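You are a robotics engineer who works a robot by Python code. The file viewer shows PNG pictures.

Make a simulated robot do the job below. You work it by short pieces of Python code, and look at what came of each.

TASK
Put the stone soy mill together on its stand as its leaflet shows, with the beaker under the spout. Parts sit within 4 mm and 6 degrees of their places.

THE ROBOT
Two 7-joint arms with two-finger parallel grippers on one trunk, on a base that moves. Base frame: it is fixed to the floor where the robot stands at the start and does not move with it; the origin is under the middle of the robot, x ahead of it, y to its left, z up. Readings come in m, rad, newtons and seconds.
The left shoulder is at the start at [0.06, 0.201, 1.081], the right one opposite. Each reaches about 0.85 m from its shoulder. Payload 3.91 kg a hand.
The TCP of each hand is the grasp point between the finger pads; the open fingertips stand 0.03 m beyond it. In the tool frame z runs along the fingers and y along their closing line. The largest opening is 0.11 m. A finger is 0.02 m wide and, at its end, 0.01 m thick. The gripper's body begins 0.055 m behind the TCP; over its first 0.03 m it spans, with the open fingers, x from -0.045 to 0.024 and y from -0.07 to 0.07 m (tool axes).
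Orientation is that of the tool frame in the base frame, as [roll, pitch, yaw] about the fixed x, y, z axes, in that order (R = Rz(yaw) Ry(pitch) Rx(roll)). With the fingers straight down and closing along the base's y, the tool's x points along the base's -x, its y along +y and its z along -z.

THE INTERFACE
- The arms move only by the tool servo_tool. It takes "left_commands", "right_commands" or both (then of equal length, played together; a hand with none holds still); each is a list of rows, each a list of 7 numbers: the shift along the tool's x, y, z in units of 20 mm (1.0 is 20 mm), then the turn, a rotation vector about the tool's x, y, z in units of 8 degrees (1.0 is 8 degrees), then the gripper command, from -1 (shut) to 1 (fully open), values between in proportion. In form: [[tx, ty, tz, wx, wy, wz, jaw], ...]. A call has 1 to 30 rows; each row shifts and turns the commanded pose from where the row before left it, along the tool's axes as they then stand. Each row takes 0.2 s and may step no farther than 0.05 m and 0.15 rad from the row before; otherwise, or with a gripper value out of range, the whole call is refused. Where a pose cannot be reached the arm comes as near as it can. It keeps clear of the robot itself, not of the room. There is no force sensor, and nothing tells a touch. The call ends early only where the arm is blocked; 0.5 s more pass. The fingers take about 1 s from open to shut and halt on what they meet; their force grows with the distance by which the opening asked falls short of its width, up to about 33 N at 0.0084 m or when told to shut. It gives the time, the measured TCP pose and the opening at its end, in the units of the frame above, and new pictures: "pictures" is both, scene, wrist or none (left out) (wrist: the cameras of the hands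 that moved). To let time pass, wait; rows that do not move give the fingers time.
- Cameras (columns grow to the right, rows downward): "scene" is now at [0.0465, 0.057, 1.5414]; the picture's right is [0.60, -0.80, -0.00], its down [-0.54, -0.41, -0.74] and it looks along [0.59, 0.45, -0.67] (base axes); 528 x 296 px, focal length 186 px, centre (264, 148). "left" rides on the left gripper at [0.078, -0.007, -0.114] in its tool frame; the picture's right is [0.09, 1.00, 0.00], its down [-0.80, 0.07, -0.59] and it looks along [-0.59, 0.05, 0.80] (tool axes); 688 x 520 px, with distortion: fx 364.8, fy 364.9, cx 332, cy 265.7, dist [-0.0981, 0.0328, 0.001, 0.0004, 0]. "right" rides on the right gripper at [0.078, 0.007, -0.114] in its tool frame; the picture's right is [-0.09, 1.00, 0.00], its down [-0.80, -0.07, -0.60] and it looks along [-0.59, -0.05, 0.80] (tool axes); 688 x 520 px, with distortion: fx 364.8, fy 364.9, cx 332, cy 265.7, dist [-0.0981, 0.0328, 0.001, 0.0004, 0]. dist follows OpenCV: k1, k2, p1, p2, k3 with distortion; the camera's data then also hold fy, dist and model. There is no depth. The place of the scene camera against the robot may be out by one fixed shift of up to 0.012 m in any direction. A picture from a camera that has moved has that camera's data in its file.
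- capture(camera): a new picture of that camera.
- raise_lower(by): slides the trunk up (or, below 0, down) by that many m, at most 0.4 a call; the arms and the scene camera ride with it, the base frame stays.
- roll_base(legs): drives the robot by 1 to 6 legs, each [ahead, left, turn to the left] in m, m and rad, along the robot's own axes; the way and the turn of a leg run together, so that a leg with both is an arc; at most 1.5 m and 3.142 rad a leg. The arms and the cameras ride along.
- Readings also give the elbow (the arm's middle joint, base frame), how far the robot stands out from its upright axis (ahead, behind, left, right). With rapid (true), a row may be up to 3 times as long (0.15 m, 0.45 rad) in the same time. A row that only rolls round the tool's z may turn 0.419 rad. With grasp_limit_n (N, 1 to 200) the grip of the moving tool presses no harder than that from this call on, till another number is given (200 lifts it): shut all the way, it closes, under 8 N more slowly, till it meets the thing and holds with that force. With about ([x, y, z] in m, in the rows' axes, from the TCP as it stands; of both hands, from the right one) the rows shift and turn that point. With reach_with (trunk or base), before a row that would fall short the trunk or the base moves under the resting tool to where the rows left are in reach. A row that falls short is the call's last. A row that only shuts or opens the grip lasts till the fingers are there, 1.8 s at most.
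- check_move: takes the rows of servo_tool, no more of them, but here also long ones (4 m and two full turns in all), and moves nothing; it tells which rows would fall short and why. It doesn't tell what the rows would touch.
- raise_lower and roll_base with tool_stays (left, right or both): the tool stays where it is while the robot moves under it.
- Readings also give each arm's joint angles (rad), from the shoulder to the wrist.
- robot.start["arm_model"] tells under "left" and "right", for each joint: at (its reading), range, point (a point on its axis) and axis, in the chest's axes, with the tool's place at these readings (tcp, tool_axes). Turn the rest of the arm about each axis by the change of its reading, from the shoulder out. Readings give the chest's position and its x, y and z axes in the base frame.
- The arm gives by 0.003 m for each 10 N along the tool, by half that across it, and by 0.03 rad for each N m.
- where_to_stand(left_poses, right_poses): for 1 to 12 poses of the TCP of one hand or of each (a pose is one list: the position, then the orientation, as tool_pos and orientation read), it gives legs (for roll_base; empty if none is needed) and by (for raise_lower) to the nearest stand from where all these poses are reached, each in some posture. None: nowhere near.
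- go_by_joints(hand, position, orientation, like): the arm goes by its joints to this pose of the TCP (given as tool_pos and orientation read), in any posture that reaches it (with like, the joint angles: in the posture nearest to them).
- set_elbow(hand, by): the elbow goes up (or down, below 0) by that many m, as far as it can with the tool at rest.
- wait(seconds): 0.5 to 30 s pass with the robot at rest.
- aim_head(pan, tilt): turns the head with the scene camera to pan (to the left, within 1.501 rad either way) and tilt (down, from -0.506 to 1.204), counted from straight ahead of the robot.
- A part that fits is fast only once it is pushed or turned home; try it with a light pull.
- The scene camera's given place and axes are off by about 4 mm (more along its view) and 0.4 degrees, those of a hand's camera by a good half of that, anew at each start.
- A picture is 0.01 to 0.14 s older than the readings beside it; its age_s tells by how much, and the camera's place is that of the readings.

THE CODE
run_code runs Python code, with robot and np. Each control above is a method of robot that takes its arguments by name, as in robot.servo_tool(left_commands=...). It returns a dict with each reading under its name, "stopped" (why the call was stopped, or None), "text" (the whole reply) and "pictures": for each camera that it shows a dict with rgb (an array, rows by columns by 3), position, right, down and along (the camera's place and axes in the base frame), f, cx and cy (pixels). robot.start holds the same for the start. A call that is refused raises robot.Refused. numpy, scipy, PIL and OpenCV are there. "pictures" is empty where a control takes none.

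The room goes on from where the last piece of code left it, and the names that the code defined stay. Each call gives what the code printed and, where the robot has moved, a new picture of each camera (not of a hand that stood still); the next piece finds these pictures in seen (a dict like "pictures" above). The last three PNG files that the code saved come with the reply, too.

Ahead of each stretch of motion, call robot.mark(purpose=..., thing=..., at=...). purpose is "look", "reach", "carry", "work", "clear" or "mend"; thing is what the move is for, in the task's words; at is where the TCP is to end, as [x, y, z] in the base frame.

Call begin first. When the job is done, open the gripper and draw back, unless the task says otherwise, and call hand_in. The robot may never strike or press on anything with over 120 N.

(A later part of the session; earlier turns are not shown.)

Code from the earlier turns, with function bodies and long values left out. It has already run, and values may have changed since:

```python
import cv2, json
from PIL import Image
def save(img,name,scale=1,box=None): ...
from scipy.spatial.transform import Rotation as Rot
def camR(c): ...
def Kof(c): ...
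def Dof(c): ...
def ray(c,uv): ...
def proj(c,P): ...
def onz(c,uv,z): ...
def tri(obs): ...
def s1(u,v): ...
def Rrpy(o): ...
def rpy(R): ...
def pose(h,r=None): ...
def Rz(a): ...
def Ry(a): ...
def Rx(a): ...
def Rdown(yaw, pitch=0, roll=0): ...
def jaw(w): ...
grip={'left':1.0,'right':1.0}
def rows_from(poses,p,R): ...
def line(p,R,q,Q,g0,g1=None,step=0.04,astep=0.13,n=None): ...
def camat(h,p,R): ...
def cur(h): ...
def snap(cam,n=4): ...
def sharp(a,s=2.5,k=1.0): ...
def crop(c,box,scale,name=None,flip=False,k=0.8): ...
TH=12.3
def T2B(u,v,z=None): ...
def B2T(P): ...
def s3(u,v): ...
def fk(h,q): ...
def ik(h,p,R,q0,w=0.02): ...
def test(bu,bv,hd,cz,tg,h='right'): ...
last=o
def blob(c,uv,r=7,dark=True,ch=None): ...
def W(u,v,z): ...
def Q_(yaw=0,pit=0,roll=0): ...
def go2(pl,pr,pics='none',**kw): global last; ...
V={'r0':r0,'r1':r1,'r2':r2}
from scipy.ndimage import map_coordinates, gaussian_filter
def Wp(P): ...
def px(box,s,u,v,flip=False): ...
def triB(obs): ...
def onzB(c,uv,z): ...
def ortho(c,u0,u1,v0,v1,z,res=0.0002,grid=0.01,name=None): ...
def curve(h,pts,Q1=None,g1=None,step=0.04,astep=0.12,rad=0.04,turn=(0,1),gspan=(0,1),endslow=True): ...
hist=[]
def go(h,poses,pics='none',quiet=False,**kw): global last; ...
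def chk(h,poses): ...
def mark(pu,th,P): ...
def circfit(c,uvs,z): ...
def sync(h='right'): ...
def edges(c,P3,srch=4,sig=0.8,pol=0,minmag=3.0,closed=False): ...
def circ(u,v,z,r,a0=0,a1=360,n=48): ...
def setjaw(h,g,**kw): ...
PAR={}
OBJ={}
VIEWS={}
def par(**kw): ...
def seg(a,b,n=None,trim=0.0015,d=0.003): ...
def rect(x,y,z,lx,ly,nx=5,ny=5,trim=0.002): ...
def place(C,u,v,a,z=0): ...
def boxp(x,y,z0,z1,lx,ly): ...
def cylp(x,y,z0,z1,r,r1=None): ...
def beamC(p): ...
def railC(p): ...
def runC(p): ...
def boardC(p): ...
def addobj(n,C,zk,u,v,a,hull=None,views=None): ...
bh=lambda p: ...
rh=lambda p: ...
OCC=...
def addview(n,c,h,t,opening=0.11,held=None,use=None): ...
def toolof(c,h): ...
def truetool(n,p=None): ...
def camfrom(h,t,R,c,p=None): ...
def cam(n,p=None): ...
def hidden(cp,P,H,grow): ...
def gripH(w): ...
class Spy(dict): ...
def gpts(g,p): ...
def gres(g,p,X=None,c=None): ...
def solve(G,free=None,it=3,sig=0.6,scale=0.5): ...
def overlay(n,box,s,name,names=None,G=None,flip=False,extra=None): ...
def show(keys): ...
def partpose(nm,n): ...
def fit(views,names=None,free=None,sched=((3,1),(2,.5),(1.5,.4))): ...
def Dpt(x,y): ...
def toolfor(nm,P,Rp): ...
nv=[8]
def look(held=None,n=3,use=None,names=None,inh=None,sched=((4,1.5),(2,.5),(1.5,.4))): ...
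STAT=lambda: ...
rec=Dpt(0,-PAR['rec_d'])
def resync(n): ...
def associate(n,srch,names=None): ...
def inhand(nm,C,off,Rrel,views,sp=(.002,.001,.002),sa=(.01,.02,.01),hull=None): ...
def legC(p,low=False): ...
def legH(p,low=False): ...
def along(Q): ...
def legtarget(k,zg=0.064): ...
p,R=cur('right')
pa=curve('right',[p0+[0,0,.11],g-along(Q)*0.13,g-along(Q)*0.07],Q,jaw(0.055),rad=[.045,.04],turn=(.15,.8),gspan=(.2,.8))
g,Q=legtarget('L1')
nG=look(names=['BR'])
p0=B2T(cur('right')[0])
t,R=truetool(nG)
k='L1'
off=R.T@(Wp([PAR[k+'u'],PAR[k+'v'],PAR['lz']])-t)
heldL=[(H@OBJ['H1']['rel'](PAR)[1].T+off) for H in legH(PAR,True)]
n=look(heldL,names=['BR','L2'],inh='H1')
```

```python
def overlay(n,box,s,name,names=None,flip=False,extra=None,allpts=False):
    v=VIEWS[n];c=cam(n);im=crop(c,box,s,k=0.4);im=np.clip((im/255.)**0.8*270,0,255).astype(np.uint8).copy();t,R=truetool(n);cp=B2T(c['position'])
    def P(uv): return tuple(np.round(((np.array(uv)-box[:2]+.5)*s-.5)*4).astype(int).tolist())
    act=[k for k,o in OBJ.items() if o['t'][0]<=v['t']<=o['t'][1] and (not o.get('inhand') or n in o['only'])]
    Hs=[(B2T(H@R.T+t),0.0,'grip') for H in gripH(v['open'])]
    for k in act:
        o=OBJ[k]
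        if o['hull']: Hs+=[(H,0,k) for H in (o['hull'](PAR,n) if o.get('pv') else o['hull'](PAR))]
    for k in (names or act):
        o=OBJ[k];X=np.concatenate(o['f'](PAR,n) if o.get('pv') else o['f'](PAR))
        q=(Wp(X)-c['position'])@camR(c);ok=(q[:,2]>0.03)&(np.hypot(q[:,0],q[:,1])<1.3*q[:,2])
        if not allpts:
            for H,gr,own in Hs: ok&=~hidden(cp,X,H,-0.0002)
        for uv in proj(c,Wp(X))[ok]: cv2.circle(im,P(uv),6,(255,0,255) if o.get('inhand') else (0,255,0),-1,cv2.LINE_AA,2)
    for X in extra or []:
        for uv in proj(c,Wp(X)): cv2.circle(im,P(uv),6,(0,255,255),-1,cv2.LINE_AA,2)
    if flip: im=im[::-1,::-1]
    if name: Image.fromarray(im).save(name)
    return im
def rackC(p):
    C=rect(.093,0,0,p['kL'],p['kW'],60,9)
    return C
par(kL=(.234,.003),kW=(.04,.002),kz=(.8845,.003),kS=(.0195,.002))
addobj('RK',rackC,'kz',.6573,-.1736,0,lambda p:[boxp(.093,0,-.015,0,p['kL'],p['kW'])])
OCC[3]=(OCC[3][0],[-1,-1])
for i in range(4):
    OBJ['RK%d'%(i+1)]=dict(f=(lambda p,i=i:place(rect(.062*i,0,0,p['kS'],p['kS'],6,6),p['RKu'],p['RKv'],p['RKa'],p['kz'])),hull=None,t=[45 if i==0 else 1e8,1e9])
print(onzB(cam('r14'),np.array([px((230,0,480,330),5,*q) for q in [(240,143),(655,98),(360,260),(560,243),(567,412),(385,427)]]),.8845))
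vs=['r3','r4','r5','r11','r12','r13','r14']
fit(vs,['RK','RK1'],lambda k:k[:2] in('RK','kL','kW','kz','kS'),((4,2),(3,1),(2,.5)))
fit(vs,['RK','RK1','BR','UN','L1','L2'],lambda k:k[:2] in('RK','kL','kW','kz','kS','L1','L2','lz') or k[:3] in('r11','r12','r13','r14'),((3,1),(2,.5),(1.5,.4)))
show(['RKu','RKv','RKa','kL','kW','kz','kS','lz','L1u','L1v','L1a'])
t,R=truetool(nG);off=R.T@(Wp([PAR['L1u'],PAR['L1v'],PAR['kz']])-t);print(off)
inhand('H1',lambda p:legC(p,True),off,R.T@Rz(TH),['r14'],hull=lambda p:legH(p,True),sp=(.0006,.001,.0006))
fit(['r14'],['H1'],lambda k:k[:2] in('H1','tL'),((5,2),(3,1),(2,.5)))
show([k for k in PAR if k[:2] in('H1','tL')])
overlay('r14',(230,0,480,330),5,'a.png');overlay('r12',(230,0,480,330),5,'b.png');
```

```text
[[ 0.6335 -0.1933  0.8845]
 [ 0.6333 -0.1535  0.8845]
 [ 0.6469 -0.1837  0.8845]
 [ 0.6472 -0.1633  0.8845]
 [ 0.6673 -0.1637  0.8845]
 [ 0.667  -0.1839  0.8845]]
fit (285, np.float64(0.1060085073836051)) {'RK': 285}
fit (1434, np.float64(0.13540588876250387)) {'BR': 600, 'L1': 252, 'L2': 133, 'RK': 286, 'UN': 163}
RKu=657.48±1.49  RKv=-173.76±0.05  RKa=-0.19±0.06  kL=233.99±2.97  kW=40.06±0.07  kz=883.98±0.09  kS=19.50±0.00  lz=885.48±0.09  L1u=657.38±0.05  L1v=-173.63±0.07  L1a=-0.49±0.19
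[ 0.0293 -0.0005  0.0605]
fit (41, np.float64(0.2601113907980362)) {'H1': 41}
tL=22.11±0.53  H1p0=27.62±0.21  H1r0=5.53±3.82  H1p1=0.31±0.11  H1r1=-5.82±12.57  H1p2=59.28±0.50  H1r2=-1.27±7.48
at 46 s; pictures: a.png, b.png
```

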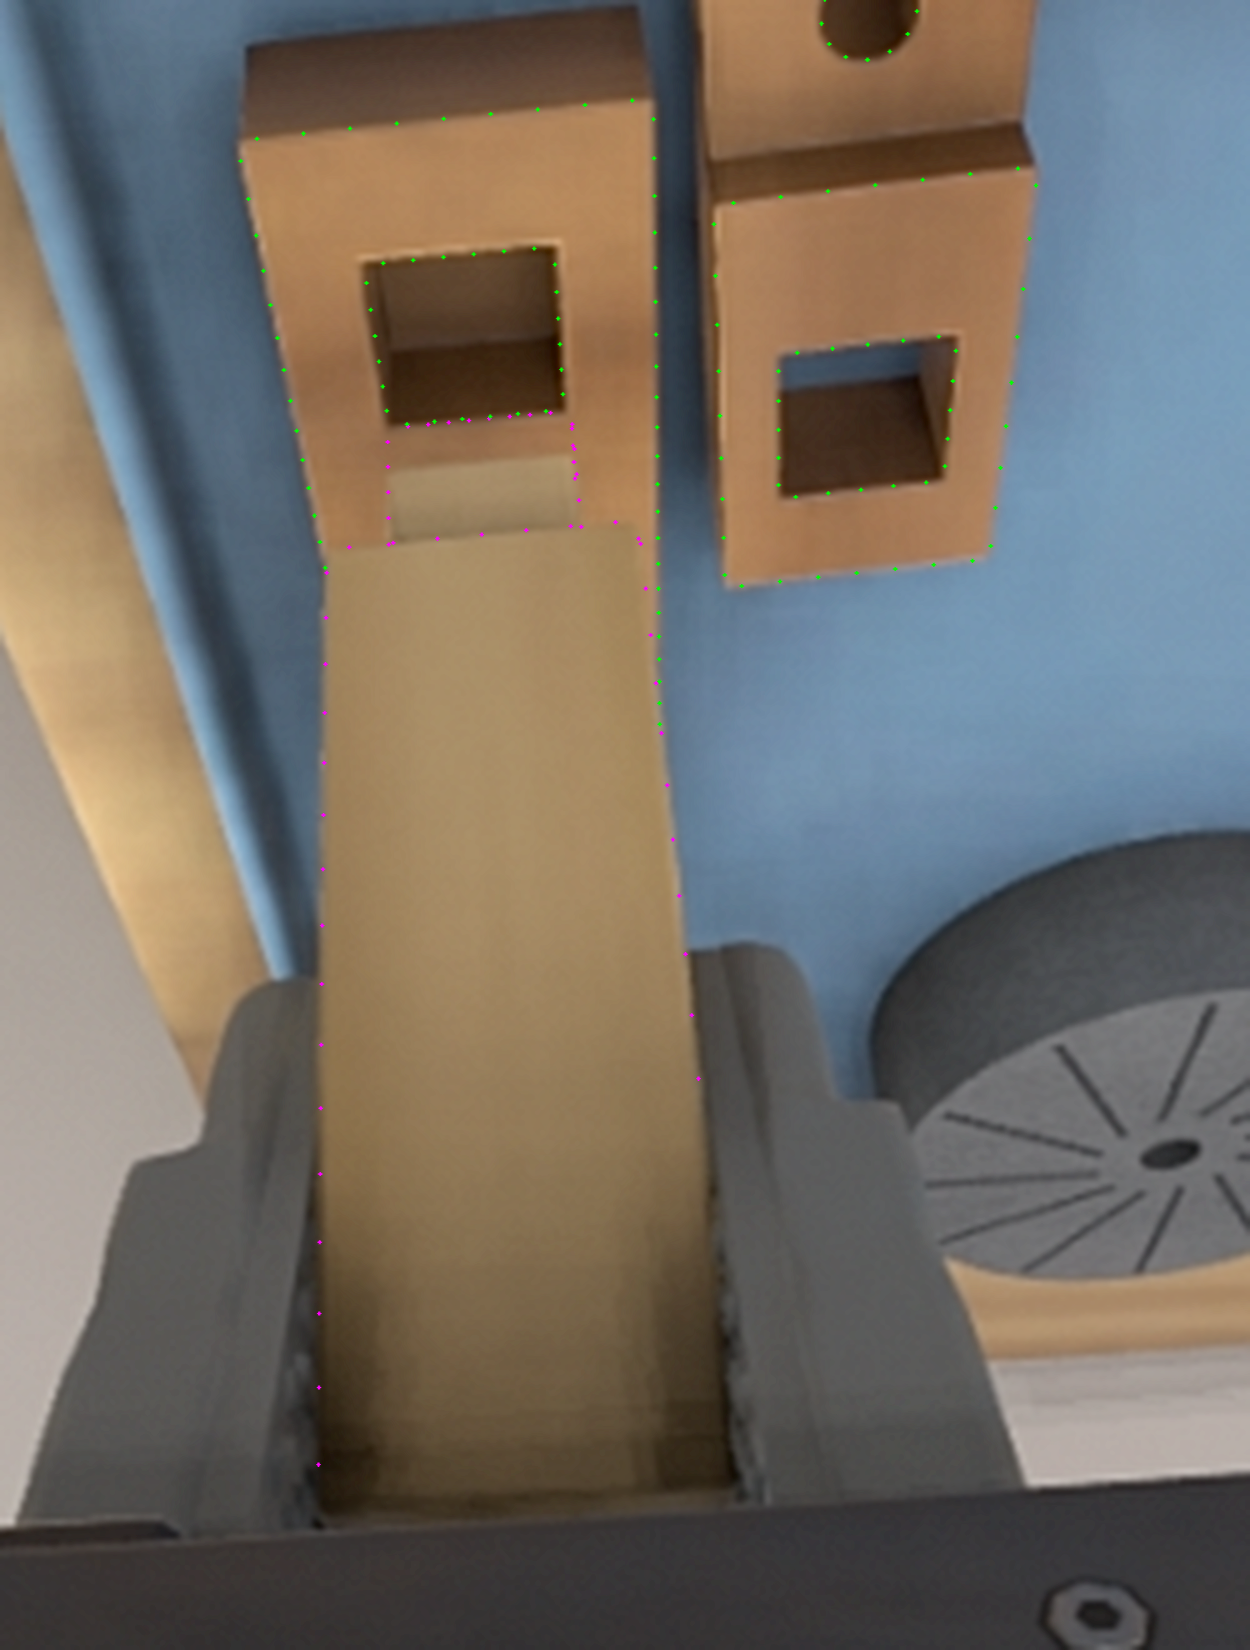

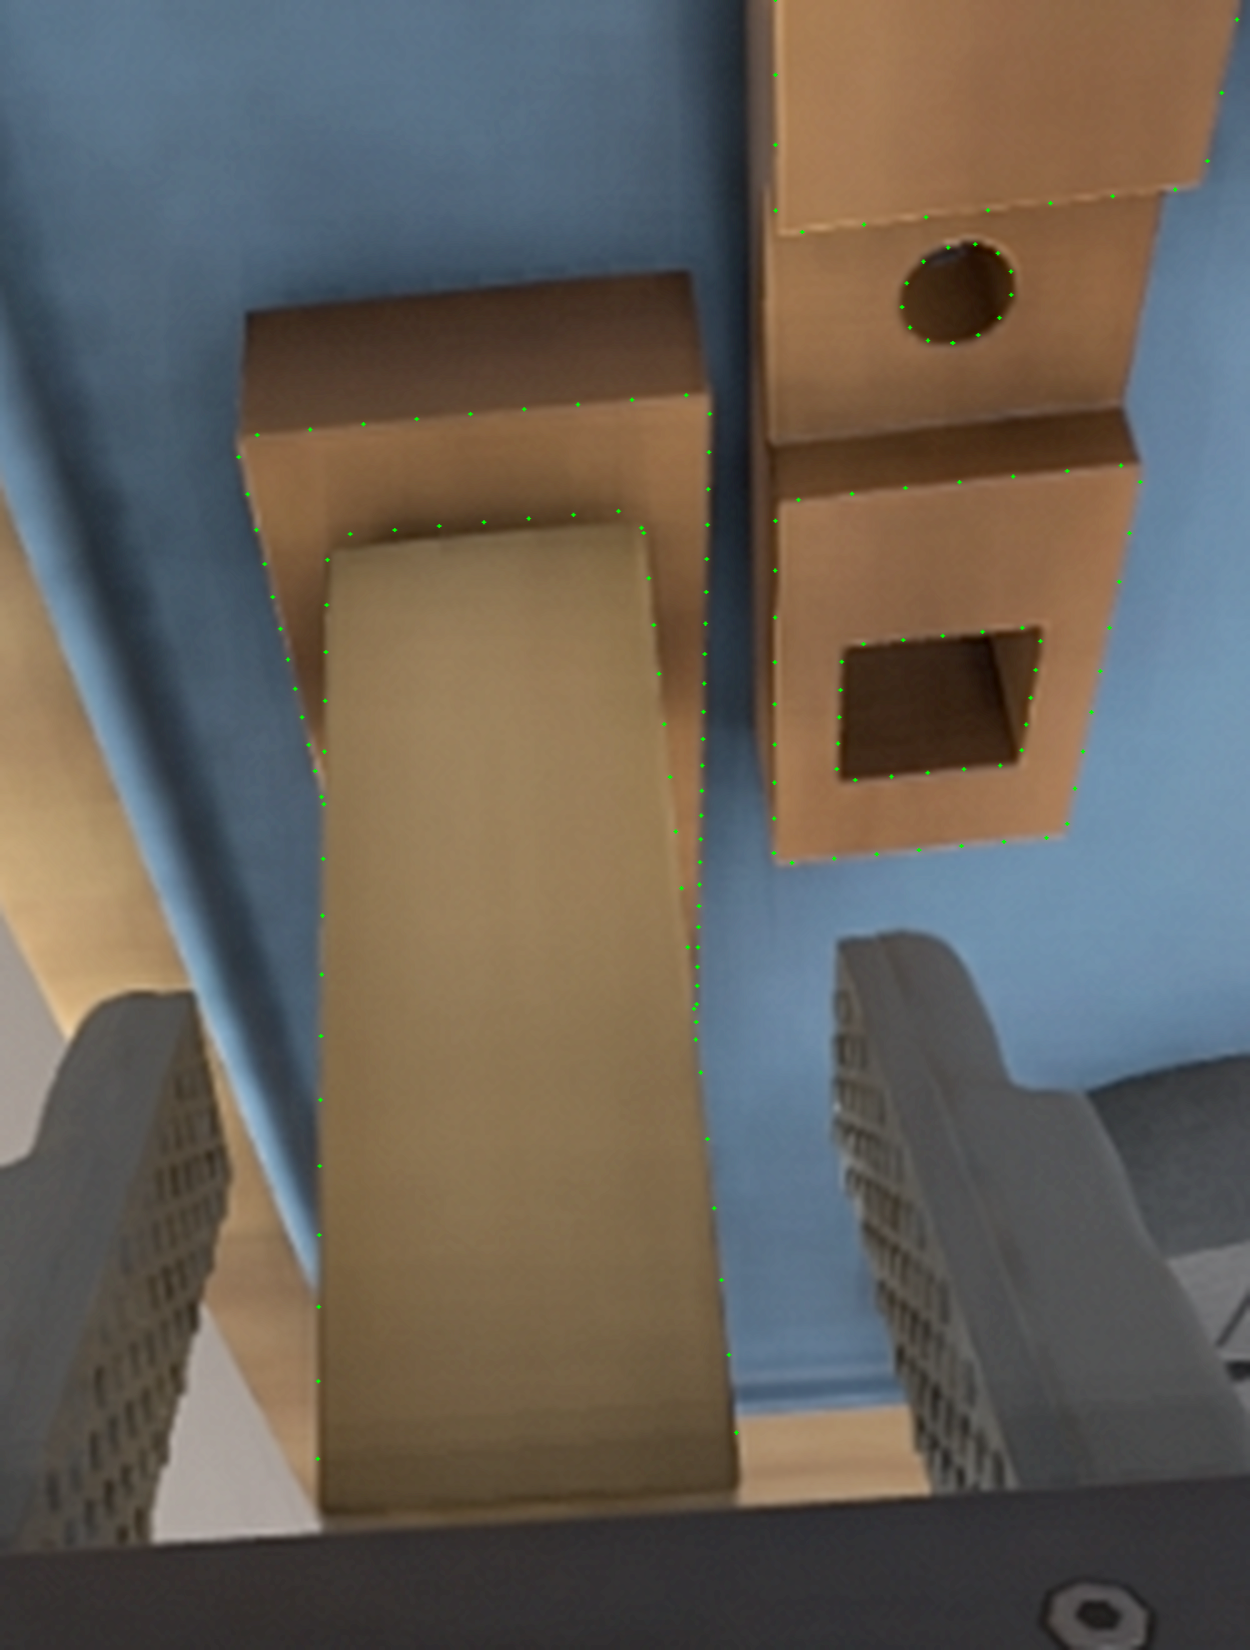

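```python
par(lH=(.088,.002),lz=(.8875,.002),tL=(.016,.0002),tH=(.016,.0003),kS=(.02,.001))
def gripH(w):
    H=[boxp(-0.0105,0,-.11,-.0565,.066,.142)]
    for s in(-1,1): H+=[np.r_[boxp(0,s*(w/2+.0062),.03,.03,.020,.009),boxp(0,s*(w/2+.0117),0.0,-.055,.020,.02)]]
    return H
fit(vs,['RK','BR','UN','L1','L2'],lambda k:k[:2] in('RK','kW','kz','L1','L2','lz','lH','lW','tW','tH') or k[:3] in('r11','r12','r13','r14'),((2,.5),(1.5,.4)))
show(['RKu','RKv','RKa','kz','lz','lH','lW','tW','tH','L1u','L1v','L1a'])
t,R=truetool(nG);off=R.T@(Wp([PAR['L1u'],PAR['L1v'],PAR['lz']])-t);print(off)
inhand('H1',lambda p:legC(p,True),off,R.T@Rz(TH),['r14'],hull=lambda p:legH(p,True),sp=(.0006,.001,.0006))
PAR['H1p1']=.0003
fit(['r14'],['H1'],lambda k:k[:2] in('H1',),((3,1),(2,.5)))
show([k for k in PAR if k[:2] in('H1','tL')])
overlay('r14',(230,0,480,330),5,'a.png');overlay('r11',(260,40,420,320),5,'b.png');
```

```text
fit (1521, np.float64(0.13583532172651067)) {'BR': 600, 'L1': 290, 'L2': 173, 'RK': 293, 'UN': 165}
RKu=657.47±0.08  RKv=-173.74±0.05  RKa=-0.17±0.05  kz=884.00±0.09  lz=887.14±0.12  lH=88.41±0.13  lW=27.69±0.05  tW=17.81±0.08  tH=16.16±0.10  L1u=657.35±0.05  L1v=-173.57±0.07  L1a=-0.40±0.17
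[ 0.0278 -0.0004  0.0577]
fit (51, np.float64(0.1762222289525713)) {'H1': 51}
tL=16.00±0.53  H1p0=27.81±0.11  H1r0=3.84±3.53  H1p1=0.40±0.10  H1r1=-4.38±6.56  H1p2=57.65±0.45  H1r2=-2.79±7.08
at 46 s; pictures: a.png, b.png
```

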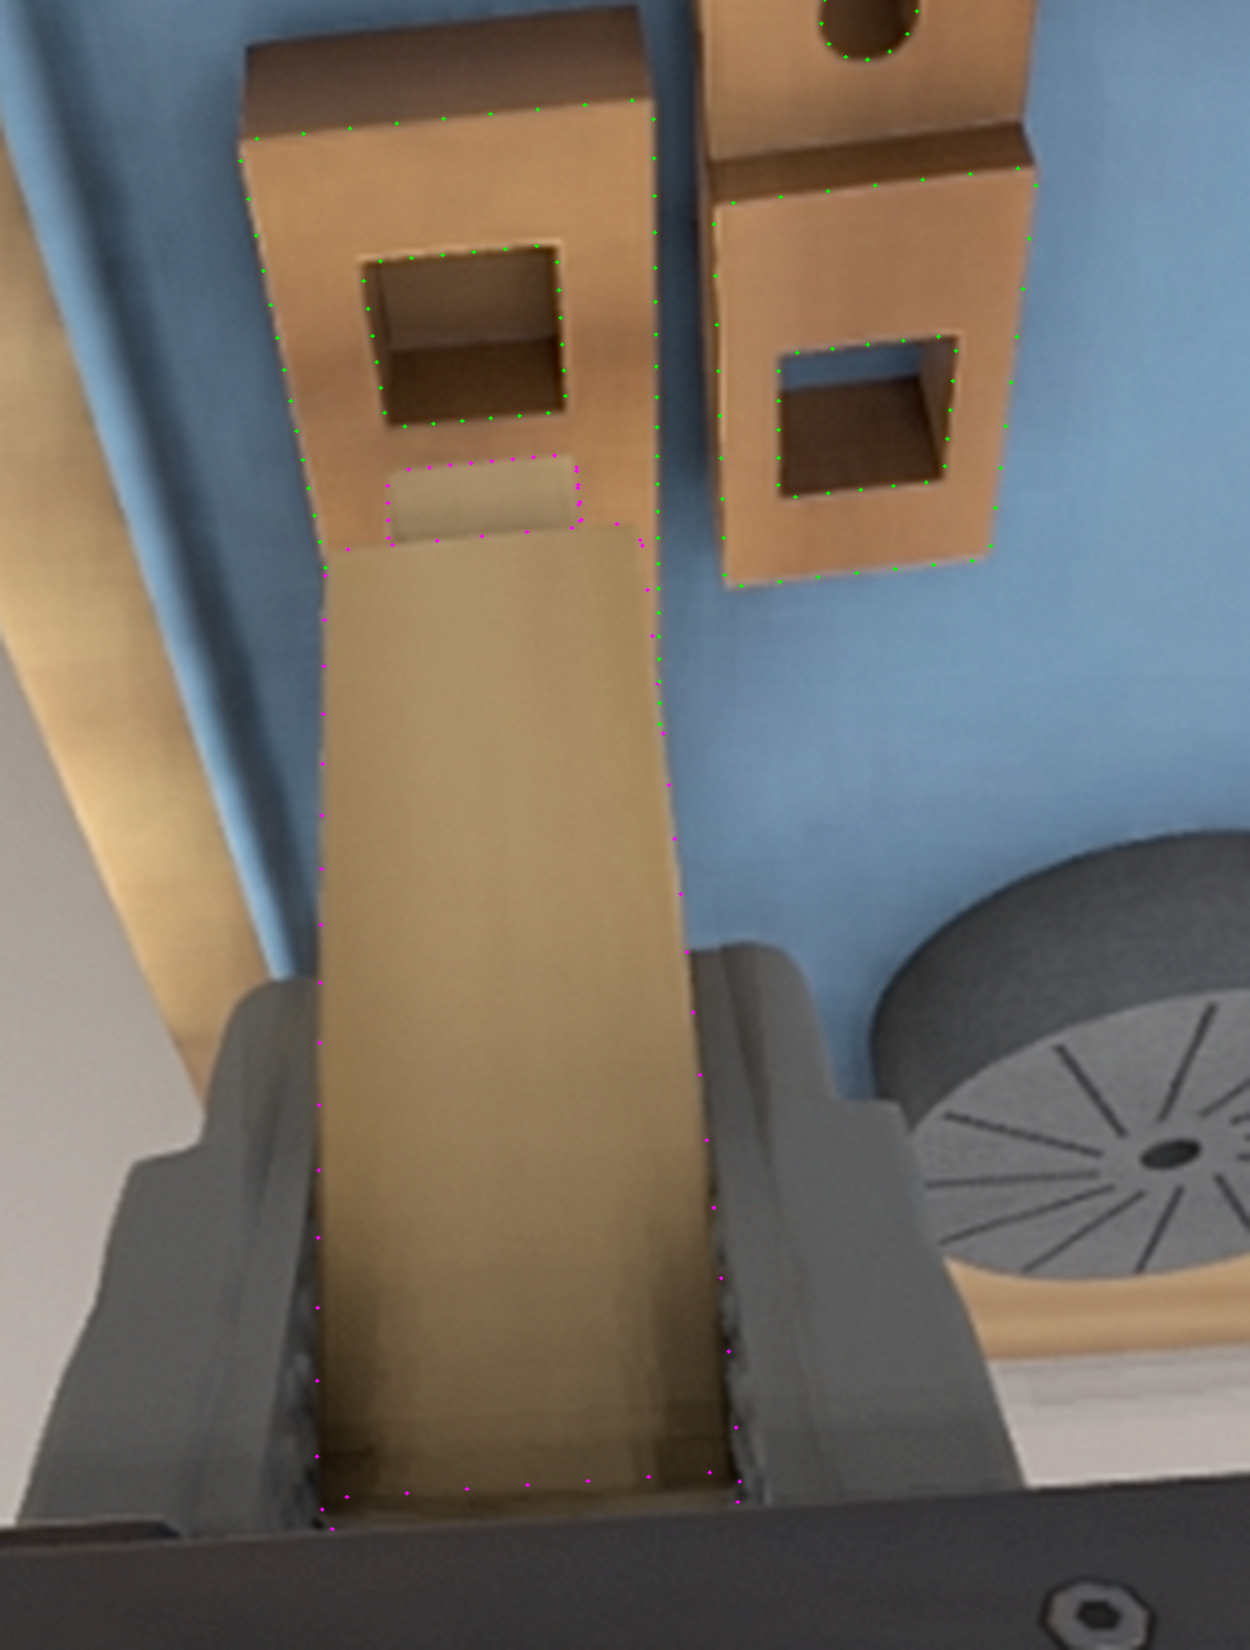

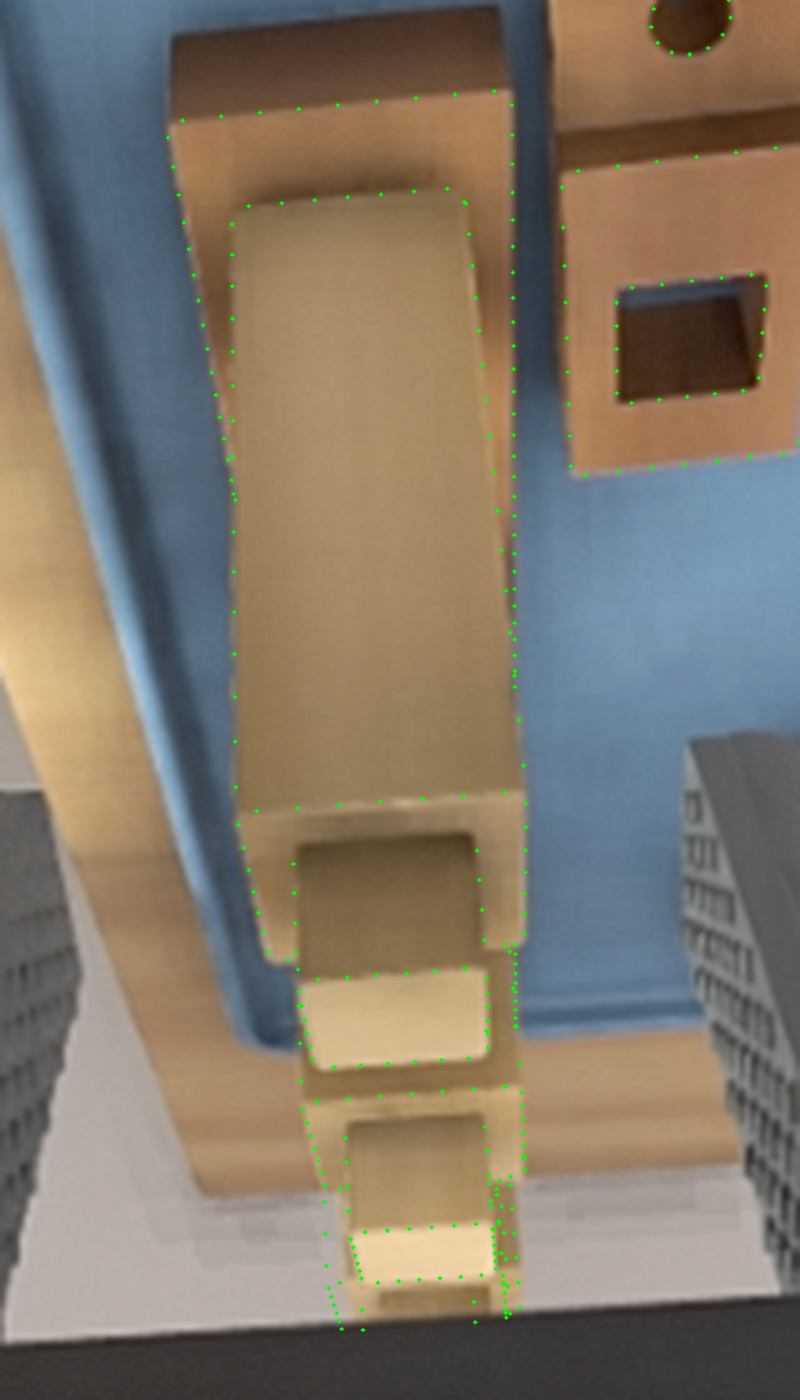

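```python
def hole(i,j): return Dpt(i*PAR['hu']/2,j*PAR['hv']/2)
def RD(): return Rz(np.degrees(PAR['Da']))
def heldH(nm,Hf): 
    o,M=OBJ[nm]['rel'](PAR);return [H@M.T+o for H in Hf]
hp=hole(1,1)
t,R=toolfor('H1',hp+[0,0,.016+.006],RD());print(t)
p0=B2T(cur('right')[0])
pa=curve('right',[[p0[0],p0[1],1.065],[t[0],t[1],1.065],t],R,rad=[.05,.06])
mark('carry','leg',t-[0,0,.022])
if chk('right',pa): go('right',pa)
n=look(heldH('H1',legH(PAR,True)),names=['D'],inh='H1');overlay(n,(0,0,688,330),2.5,'a.png');overlay(n,(270,40,400,150),10,'b.png');
print(partpose('H1',n)[0]-hp,last['right_joint angles'])
```

```text
[0.7293 0.5902 0.974 ]
right t 52.2 at [0.73   0.5906 0.972 ] err mm [ 0.7  0.5 -2. ] rot [-0.03 -0.48 -0.23] open 0.0275
fit (61, np.float64(0.15562788569530478)) {'D': 61}
r15 true [0.7298 0.5909 0.972 ] -cmd mm [ 0.5   0.77 -2.05] rot [ 0.02 -0.51 -0.18] noise [ 0.3 -0.3 -0.   1.9 -0.6 -1.9]
[0.0011 0.0008 0.02  ] [-0.311, 0.983, -0.539, 1.098, -0.37, 0.824, 1.058]
at 52 s; pictures: scene, right, a.png, b.png
```

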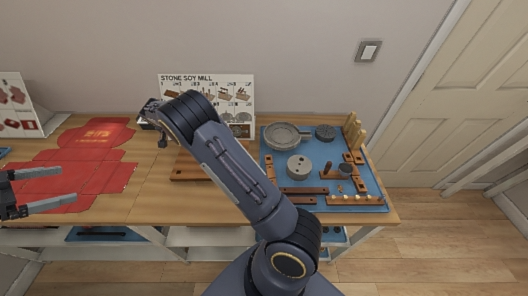

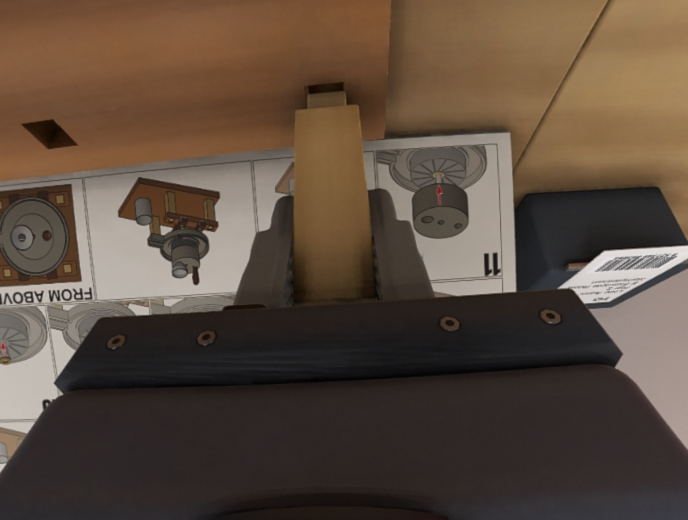

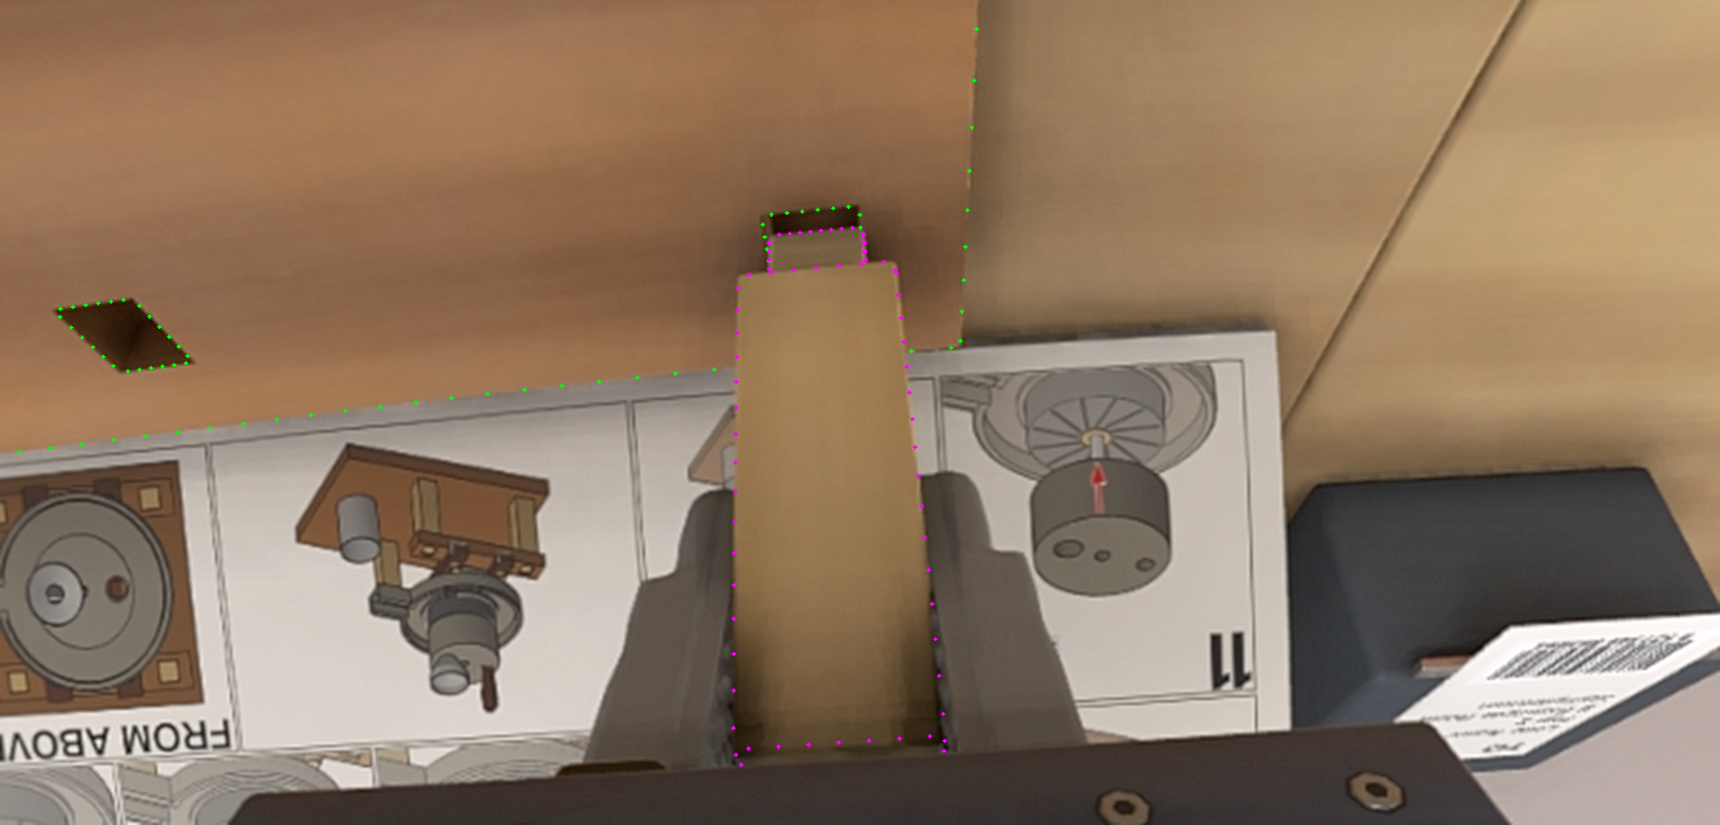

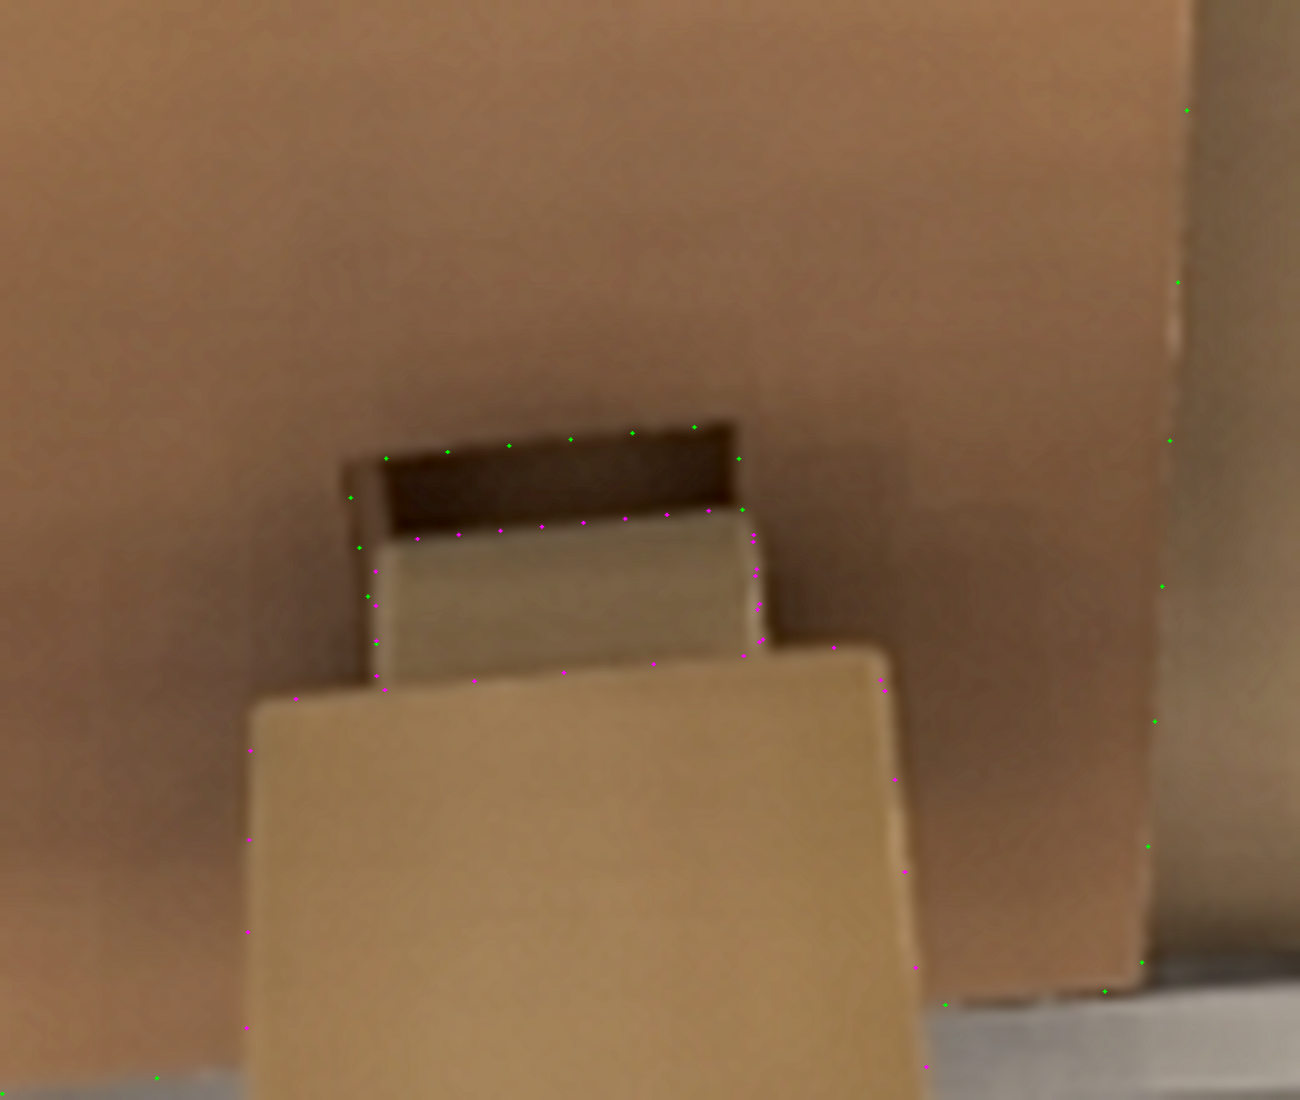

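```python
def inhand(nm,C,off,Rrel,views,sp=(.002,.001,.002),sa=(.01,.02,.01),hull=None):
    for k in range(3): par(**{nm+'p%d'%k:(float(off[k]),sp[k]),nm+'r%d'%k:(0.,sa[k])})
    def rel(p): return np.array([p[nm+'p%d'%k] for k in range(3)]),cv2.Rodrigues(np.array([p[nm+'r%d'%k] for k in range(3)]))[0]@Rrel
    def mk(C):
        def f(p,n):
            t,R=truetool(VIEWS[n].get('ref',n),p);o,M=rel(p);return [B2T((c@M.T+o)@R.T+t) for c in C(p)]
        return f
    OBJ[nm]=dict(f=mk(C),pv=True,inhand=True,hull=mk(hull) if hull else None,t=[0,1e9],only=list(views),rel=rel)
def lookL(ref=None,inh=None,names=('D',),n=5):
    nm='s%d'%nv[0]
    while nm in VIEWS: nm+='x'
    c=snap('left',n);addview(nm,c,'left',last['clock'])
    if ref:
        VIEWS[nm]['ref']=ref;t,R=truetool(ref);tl,Rl=truetool(nm)
        Hs=gripH(VIEWS[ref]['open'])+[boxp(0.0,0,-.22,-.085,.09,.15),boxp(.085,.007,-.14,-.085,.05,.05)]
        VIEWS[nm]['rocc']=[B2T(H@R.T+t) for H in Hs]
        for H in VIEWS[nm]['rocc']: OCC.append((H,[last['clock']-.01,last['clock']+.01,nm]))
    if inh: OBJ[inh]['only'].append(nm)
    fit([nm],list(names),lambda k:k.startswith(nm+'_'),((3,1),(2,.5)))
    return nm
_assoc=associate
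def associate(n,srch,names=None):
    global OCC
    keep=OCC;OCC=[o for o in keep if len(o[1])==2 or o[1][2]==n]
    try: return _assoc(n,srch,names)
    finally: OCC=keep
t,R=truetool(nG);off=R.T@(Wp([PAR['L1u'],PAR['L1v'],PAR['lz']])-t);off[1]=.0004
inhand('H1',lambda p:legC(p,True),off,R.T@Rz(TH),['r14','r15'],hull=lambda p:legH(p,True),sp=(.0006,.001,.0006))
s=lookL('r15','H1')
fit(['r8','r9','r10','l0','lf1','l1','r14','r15',s],['D','H1','BL'],lambda k:k[:2] in('H1','Du','Dv','Da','dz','dS') or k.startswith('r15_') or k.startswith(s+'_'),((2,.5),(1.5,.4)))
show([k for k in PAR if k[:2] in('H1','Du','Dv','Da','dz','dS')])
def tipoff(nm,n,target,tip=(0,0,0),Rt=None):
    P,M=partpose(nm,n);d=(P+M@np.array(tip)-target)*1000;Rt=RD() if Rt is None else Rt
    print('tip off mm',d.round(2),'rot deg',np.degrees(Rot.from_matrix(M@Rt.T).as_rotvec()).round(2));return d
hp=hole(1,1);tipoff('H1','r15',hp,(0,0,-.016))
overlay(s,(360,40,470,200),8,'a.png',flip=True);
```

```text
fit (181, np.float64(0.12231113962989808)) {'D': 181}
fit (1698, np.float64(0.1444509160898398)) {'BL': 671, 'D': 843, 'H1': 184}
dS=18.70±0.08  dz=888.08±0.05  Du=658.08±0.05  Dv=514.38±0.04  Da=1.12±0.02  H1p0=27.78±0.08  H1r0=1.61±2.77  H1p1=0.45±0.08  H1r1=1.25±4.26  H1p2=57.73±0.30  H1r2=-0.57±5.53
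tip off mm [1.28 0.93 3.79] rot deg [ 0.13 -0.16 -0.27]
at 52 s; pictures: a.png
```

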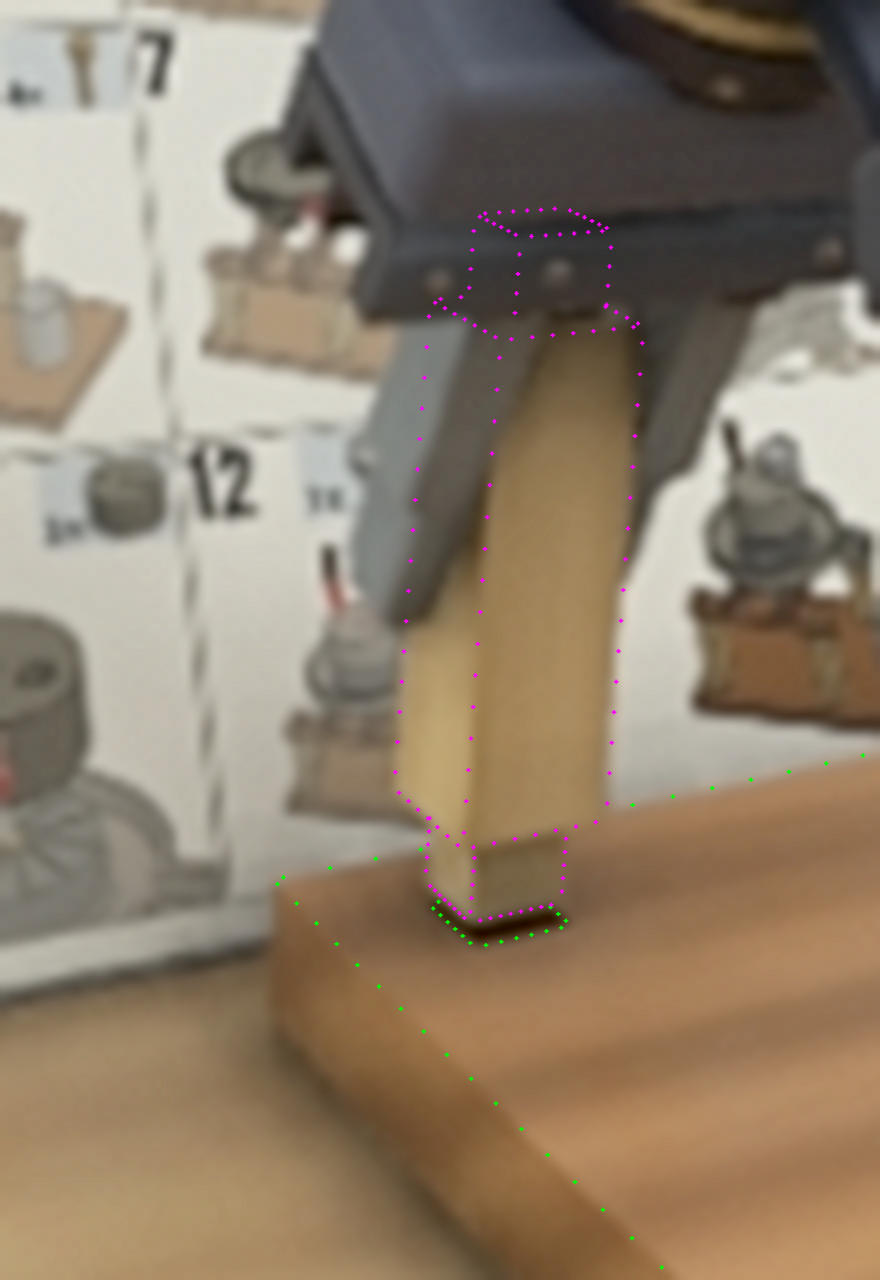

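```python
def nudge(d,nrows=1,rot=None,about=None,**kw):
    p,R=cur('right');q=p+Wp(np.array(d)/1000);Q=R
    if rot is not None:
        M=Rot.from_rotvec(Wp(np.radians(rot))).as_matrix();Q=M@R
        if about is not None: a=Wp(about);q=q+(M@(p-a)+a-p)
    return go('right',line(p,R,q,Q,grip['right'],n=nrows),**kw)
nudge([-1.28,-0.93,-2.3])
HL=heldH('H1',legH(PAR,True))
n=look(HL,names=['D'],inh='H1',sched=((2,.5),(1.5,.4)));tipoff('H1',n,hp,(0,0,-.016));overlay(n,(270,40,400,150),10,'b.png');
```

```text
right t 52.7 at [0.7305 0.5906 0.9706] err mm [ 2.5  1.4 -1.1] rot [ 0.07 -0.47 -0.18] open 0.0275
fit (40, np.float64(0.13654679505272946)) {'D': 40}
r16 true [0.7296 0.5917 0.9703] -cmd mm [ 1.62  2.49 -1.46] rot [-0.   -0.54 -0.28] noise [ 0.1  0.   0.2 -0.5 -0.7  0.3]
tip off mm [1.15 1.59 2.18] rot deg [ 0.16 -0.21 -0.35]
at 53 s; pictures: scene, b.png
```

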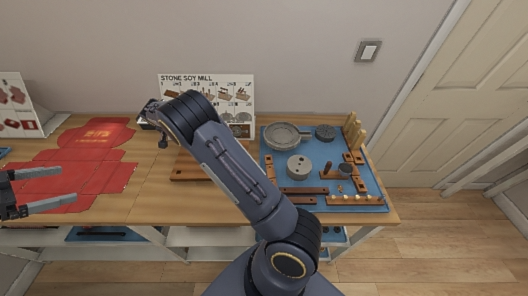

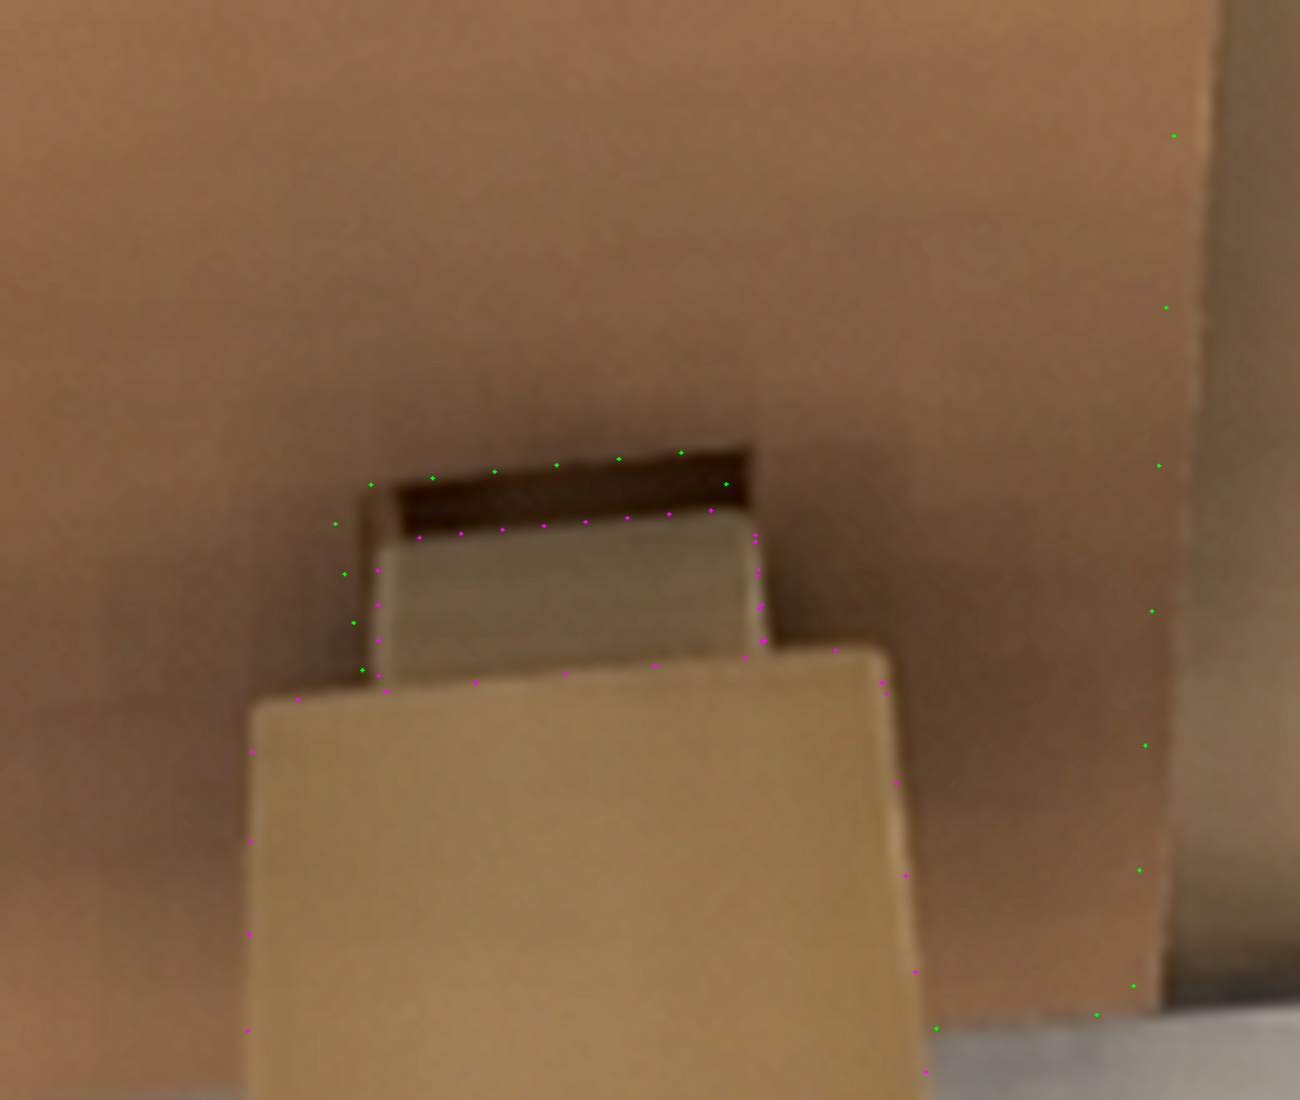

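```python
def visible(n,k):
    v=VIEWS[n];c=cam(n);t,R=truetool(n);cp=B2T(c['position'])
    Hs=[(H,0.002,'occ') for H,tt in OCC if tt[0]<=v['t']<=tt[1] and (len(tt)==2 or tt[2]==n)]+[(B2T(H@R.T+t),0.0012,'grip') for H in gripH(v['open'])]+[(B2T(H@R.T+t),0.0015,'held') for H in v['held']]
    for j,o in OBJ.items():
        if o['t'][0]<=v['t']<=o['t'][1] and (not o.get('inhand') or n in o['only']) and o['hull']: Hs+=[(H,0.001,j) for H in (o['hull'](PAR,n) if o.get('pv') else o['hull'](PAR))]
    o=OBJ[k];C=o['f'](PAR,n) if o.get('pv') else o['f'](PAR);X=np.concatenate(C);T=np.concatenate([np.gradient(x,axis=0) for x in C])
    q=(Wp(X)-c['position'])@camR(c);vis=(q[:,2]>0.04)&(np.hypot(q[:,0],q[:,1])<1.3*q[:,2])
    if vis.any():
        for H,gr,own in Hs:
            if o.get('inhand') and own=='held': continue
            vis&=~hidden(cp,X,H,-0.0002 if own==k else gr)
    return X[vis],T[vis]
def edgescore(c,X,T):
    if '_d' not in c:
        g=c['rgb'].astype(float);c['_d']=[[gaussian_filter(g[...,k],0.9,order=o) for o in((0,1),(1,0))] for k in range(3)]
    uv=proj(c,Wp(X));t=proj(c,Wp(X+T*0.01))-uv;t/=np.linalg.norm(t,axis=1)[:,None]+1e-12
    m=np.sqrt(sum((map_coordinates(a,uv.T[::-1],order=1)*-t[:,1]+map_coordinates(b,uv.T[::-1],order=1)*t[:,0])**2 for a,b in c['_d']))
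    return np.minimum(m,25).sum()
def coarse(n,names,rng=0.003,st=0.0004):
    v=VIEWS[n];XT=[visible(n,k) for k in names if OBJ[k]['t'][0]<=v['t']<=OBJ[k]['t'][1]]
    X=np.concatenate([a for a,b in XT]);T=np.concatenate([b for a,b in XT]);c=cam(n);edgescore(c,X,T);v['c']['_d']=c['_d']
    r,d=B2T(c['right']),B2T(c['down']);g=np.arange(-rng,rng+1e-9,st)
    sc=[(edgescore(c,X-(a*r+b*d),T),a,b) for a in g for b in g];_,a,b=max(sc);sh=a*r+b*d
    for k in range(3): PAR[n+'_%d'%k]+=sh[k]
def coarse_obj(views,k,keys,rng=0.004,st=0.0005):
    g=np.arange(-rng,rng+1e-9,st);D=[(cam(n),*visible(n,k)) for n in views];D=[d for d in D if len(d[1])]
    _,a,b=max((sum(edgescore(c,X+[a,b,0],T) for c,X,T in D),a,b) for a in g for b in g)
    PAR[keys[0]]+=a;PAR[keys[1]]+=b;print('coarse',k,round(a*1000,1),round(b*1000,1))
SP,SA=0.0006,0.0018
def refit(nm,names):
    for k in range(6): PAR[nm+'_%d'%k]=0.
    coarse(nm,names);fit([nm],names,lambda k:k.startswith(nm+'_'),((2,.8),(1.5,.4),(1.5,.4)))
def look(held=None,n=3,names=None,inh=None):
    nv[0]+=1;nm='r%d'%nv[0];V[nm]=snap('right',n);addview(nm,V[nm],'right',last['clock'],last['right_opening'],held)
    VIEWS[nm]['cmd']=cur('right');VIEWS[nm]['read']=pose('right');VIEWS[nm]['q']=last['right_joint angles']
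    try: refit(nm,names or STAT())
    except Exception as e: print('no fit',repr(e))
    if inh: OBJ[inh]['only'].append(nm)
    t,R=truetool(nm);q,Q=cur('right')
    print(nm,'true',B2T(t),'-cmd mm',(B2T(t-q)*1000).round(2),'rot',np.degrees(B2T(Rot.from_matrix(R@Q.T).as_rotvec())).round(2),'noise',np.round([PAR[nm+'_%d'%k]*1000 for k in range(6)],1))
    return nm
refit('r16',['D']);tipoff('H1','r16',hp,(0,0,-.016));overlay('r16',(270,40,400,150),10,'b.png');
s=lookL('r16','H1');fit(['r16',s],['D','H1'],lambda k:k.startswith('r16_') or k.startswith(s+'_'),((1.5,.4),));tipoff('H1','r16',hp,(0,0,-.016))
print([np.round(PAR['r16_%d'%k]*1000,2) for k in range(6)],last['right_joint angles'],hist[-2][-1])
```

```text
fit (61, np.float64(0.15887609598786795)) {'D': 61}
tip off mm [1.23 0.27 2.03] rot deg [ 0.08 -0.22 -0.39]
fit (181, np.float64(0.14975946199463686)) {'D': 181}
fit (366, np.float64(0.16887952205727333)) {'D': 245, 'H1': 121}
tip off mm [1.19 0.29 2.11] rot deg [ 0.09 -0.19 -0.39]
[np.float64(0.16), np.float64(-1.2), np.float64(0.15), np.float64(-1.75), np.float64(-0.39), np.float64(-0.38)] [-0.312, 0.983, -0.541, 1.105, -0.372, 0.815, 1.061] [-0.311, 0.983, -0.539, 1.098, -0.37, 0.824, 1.058]
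at 53 s; pictures: b.png
```

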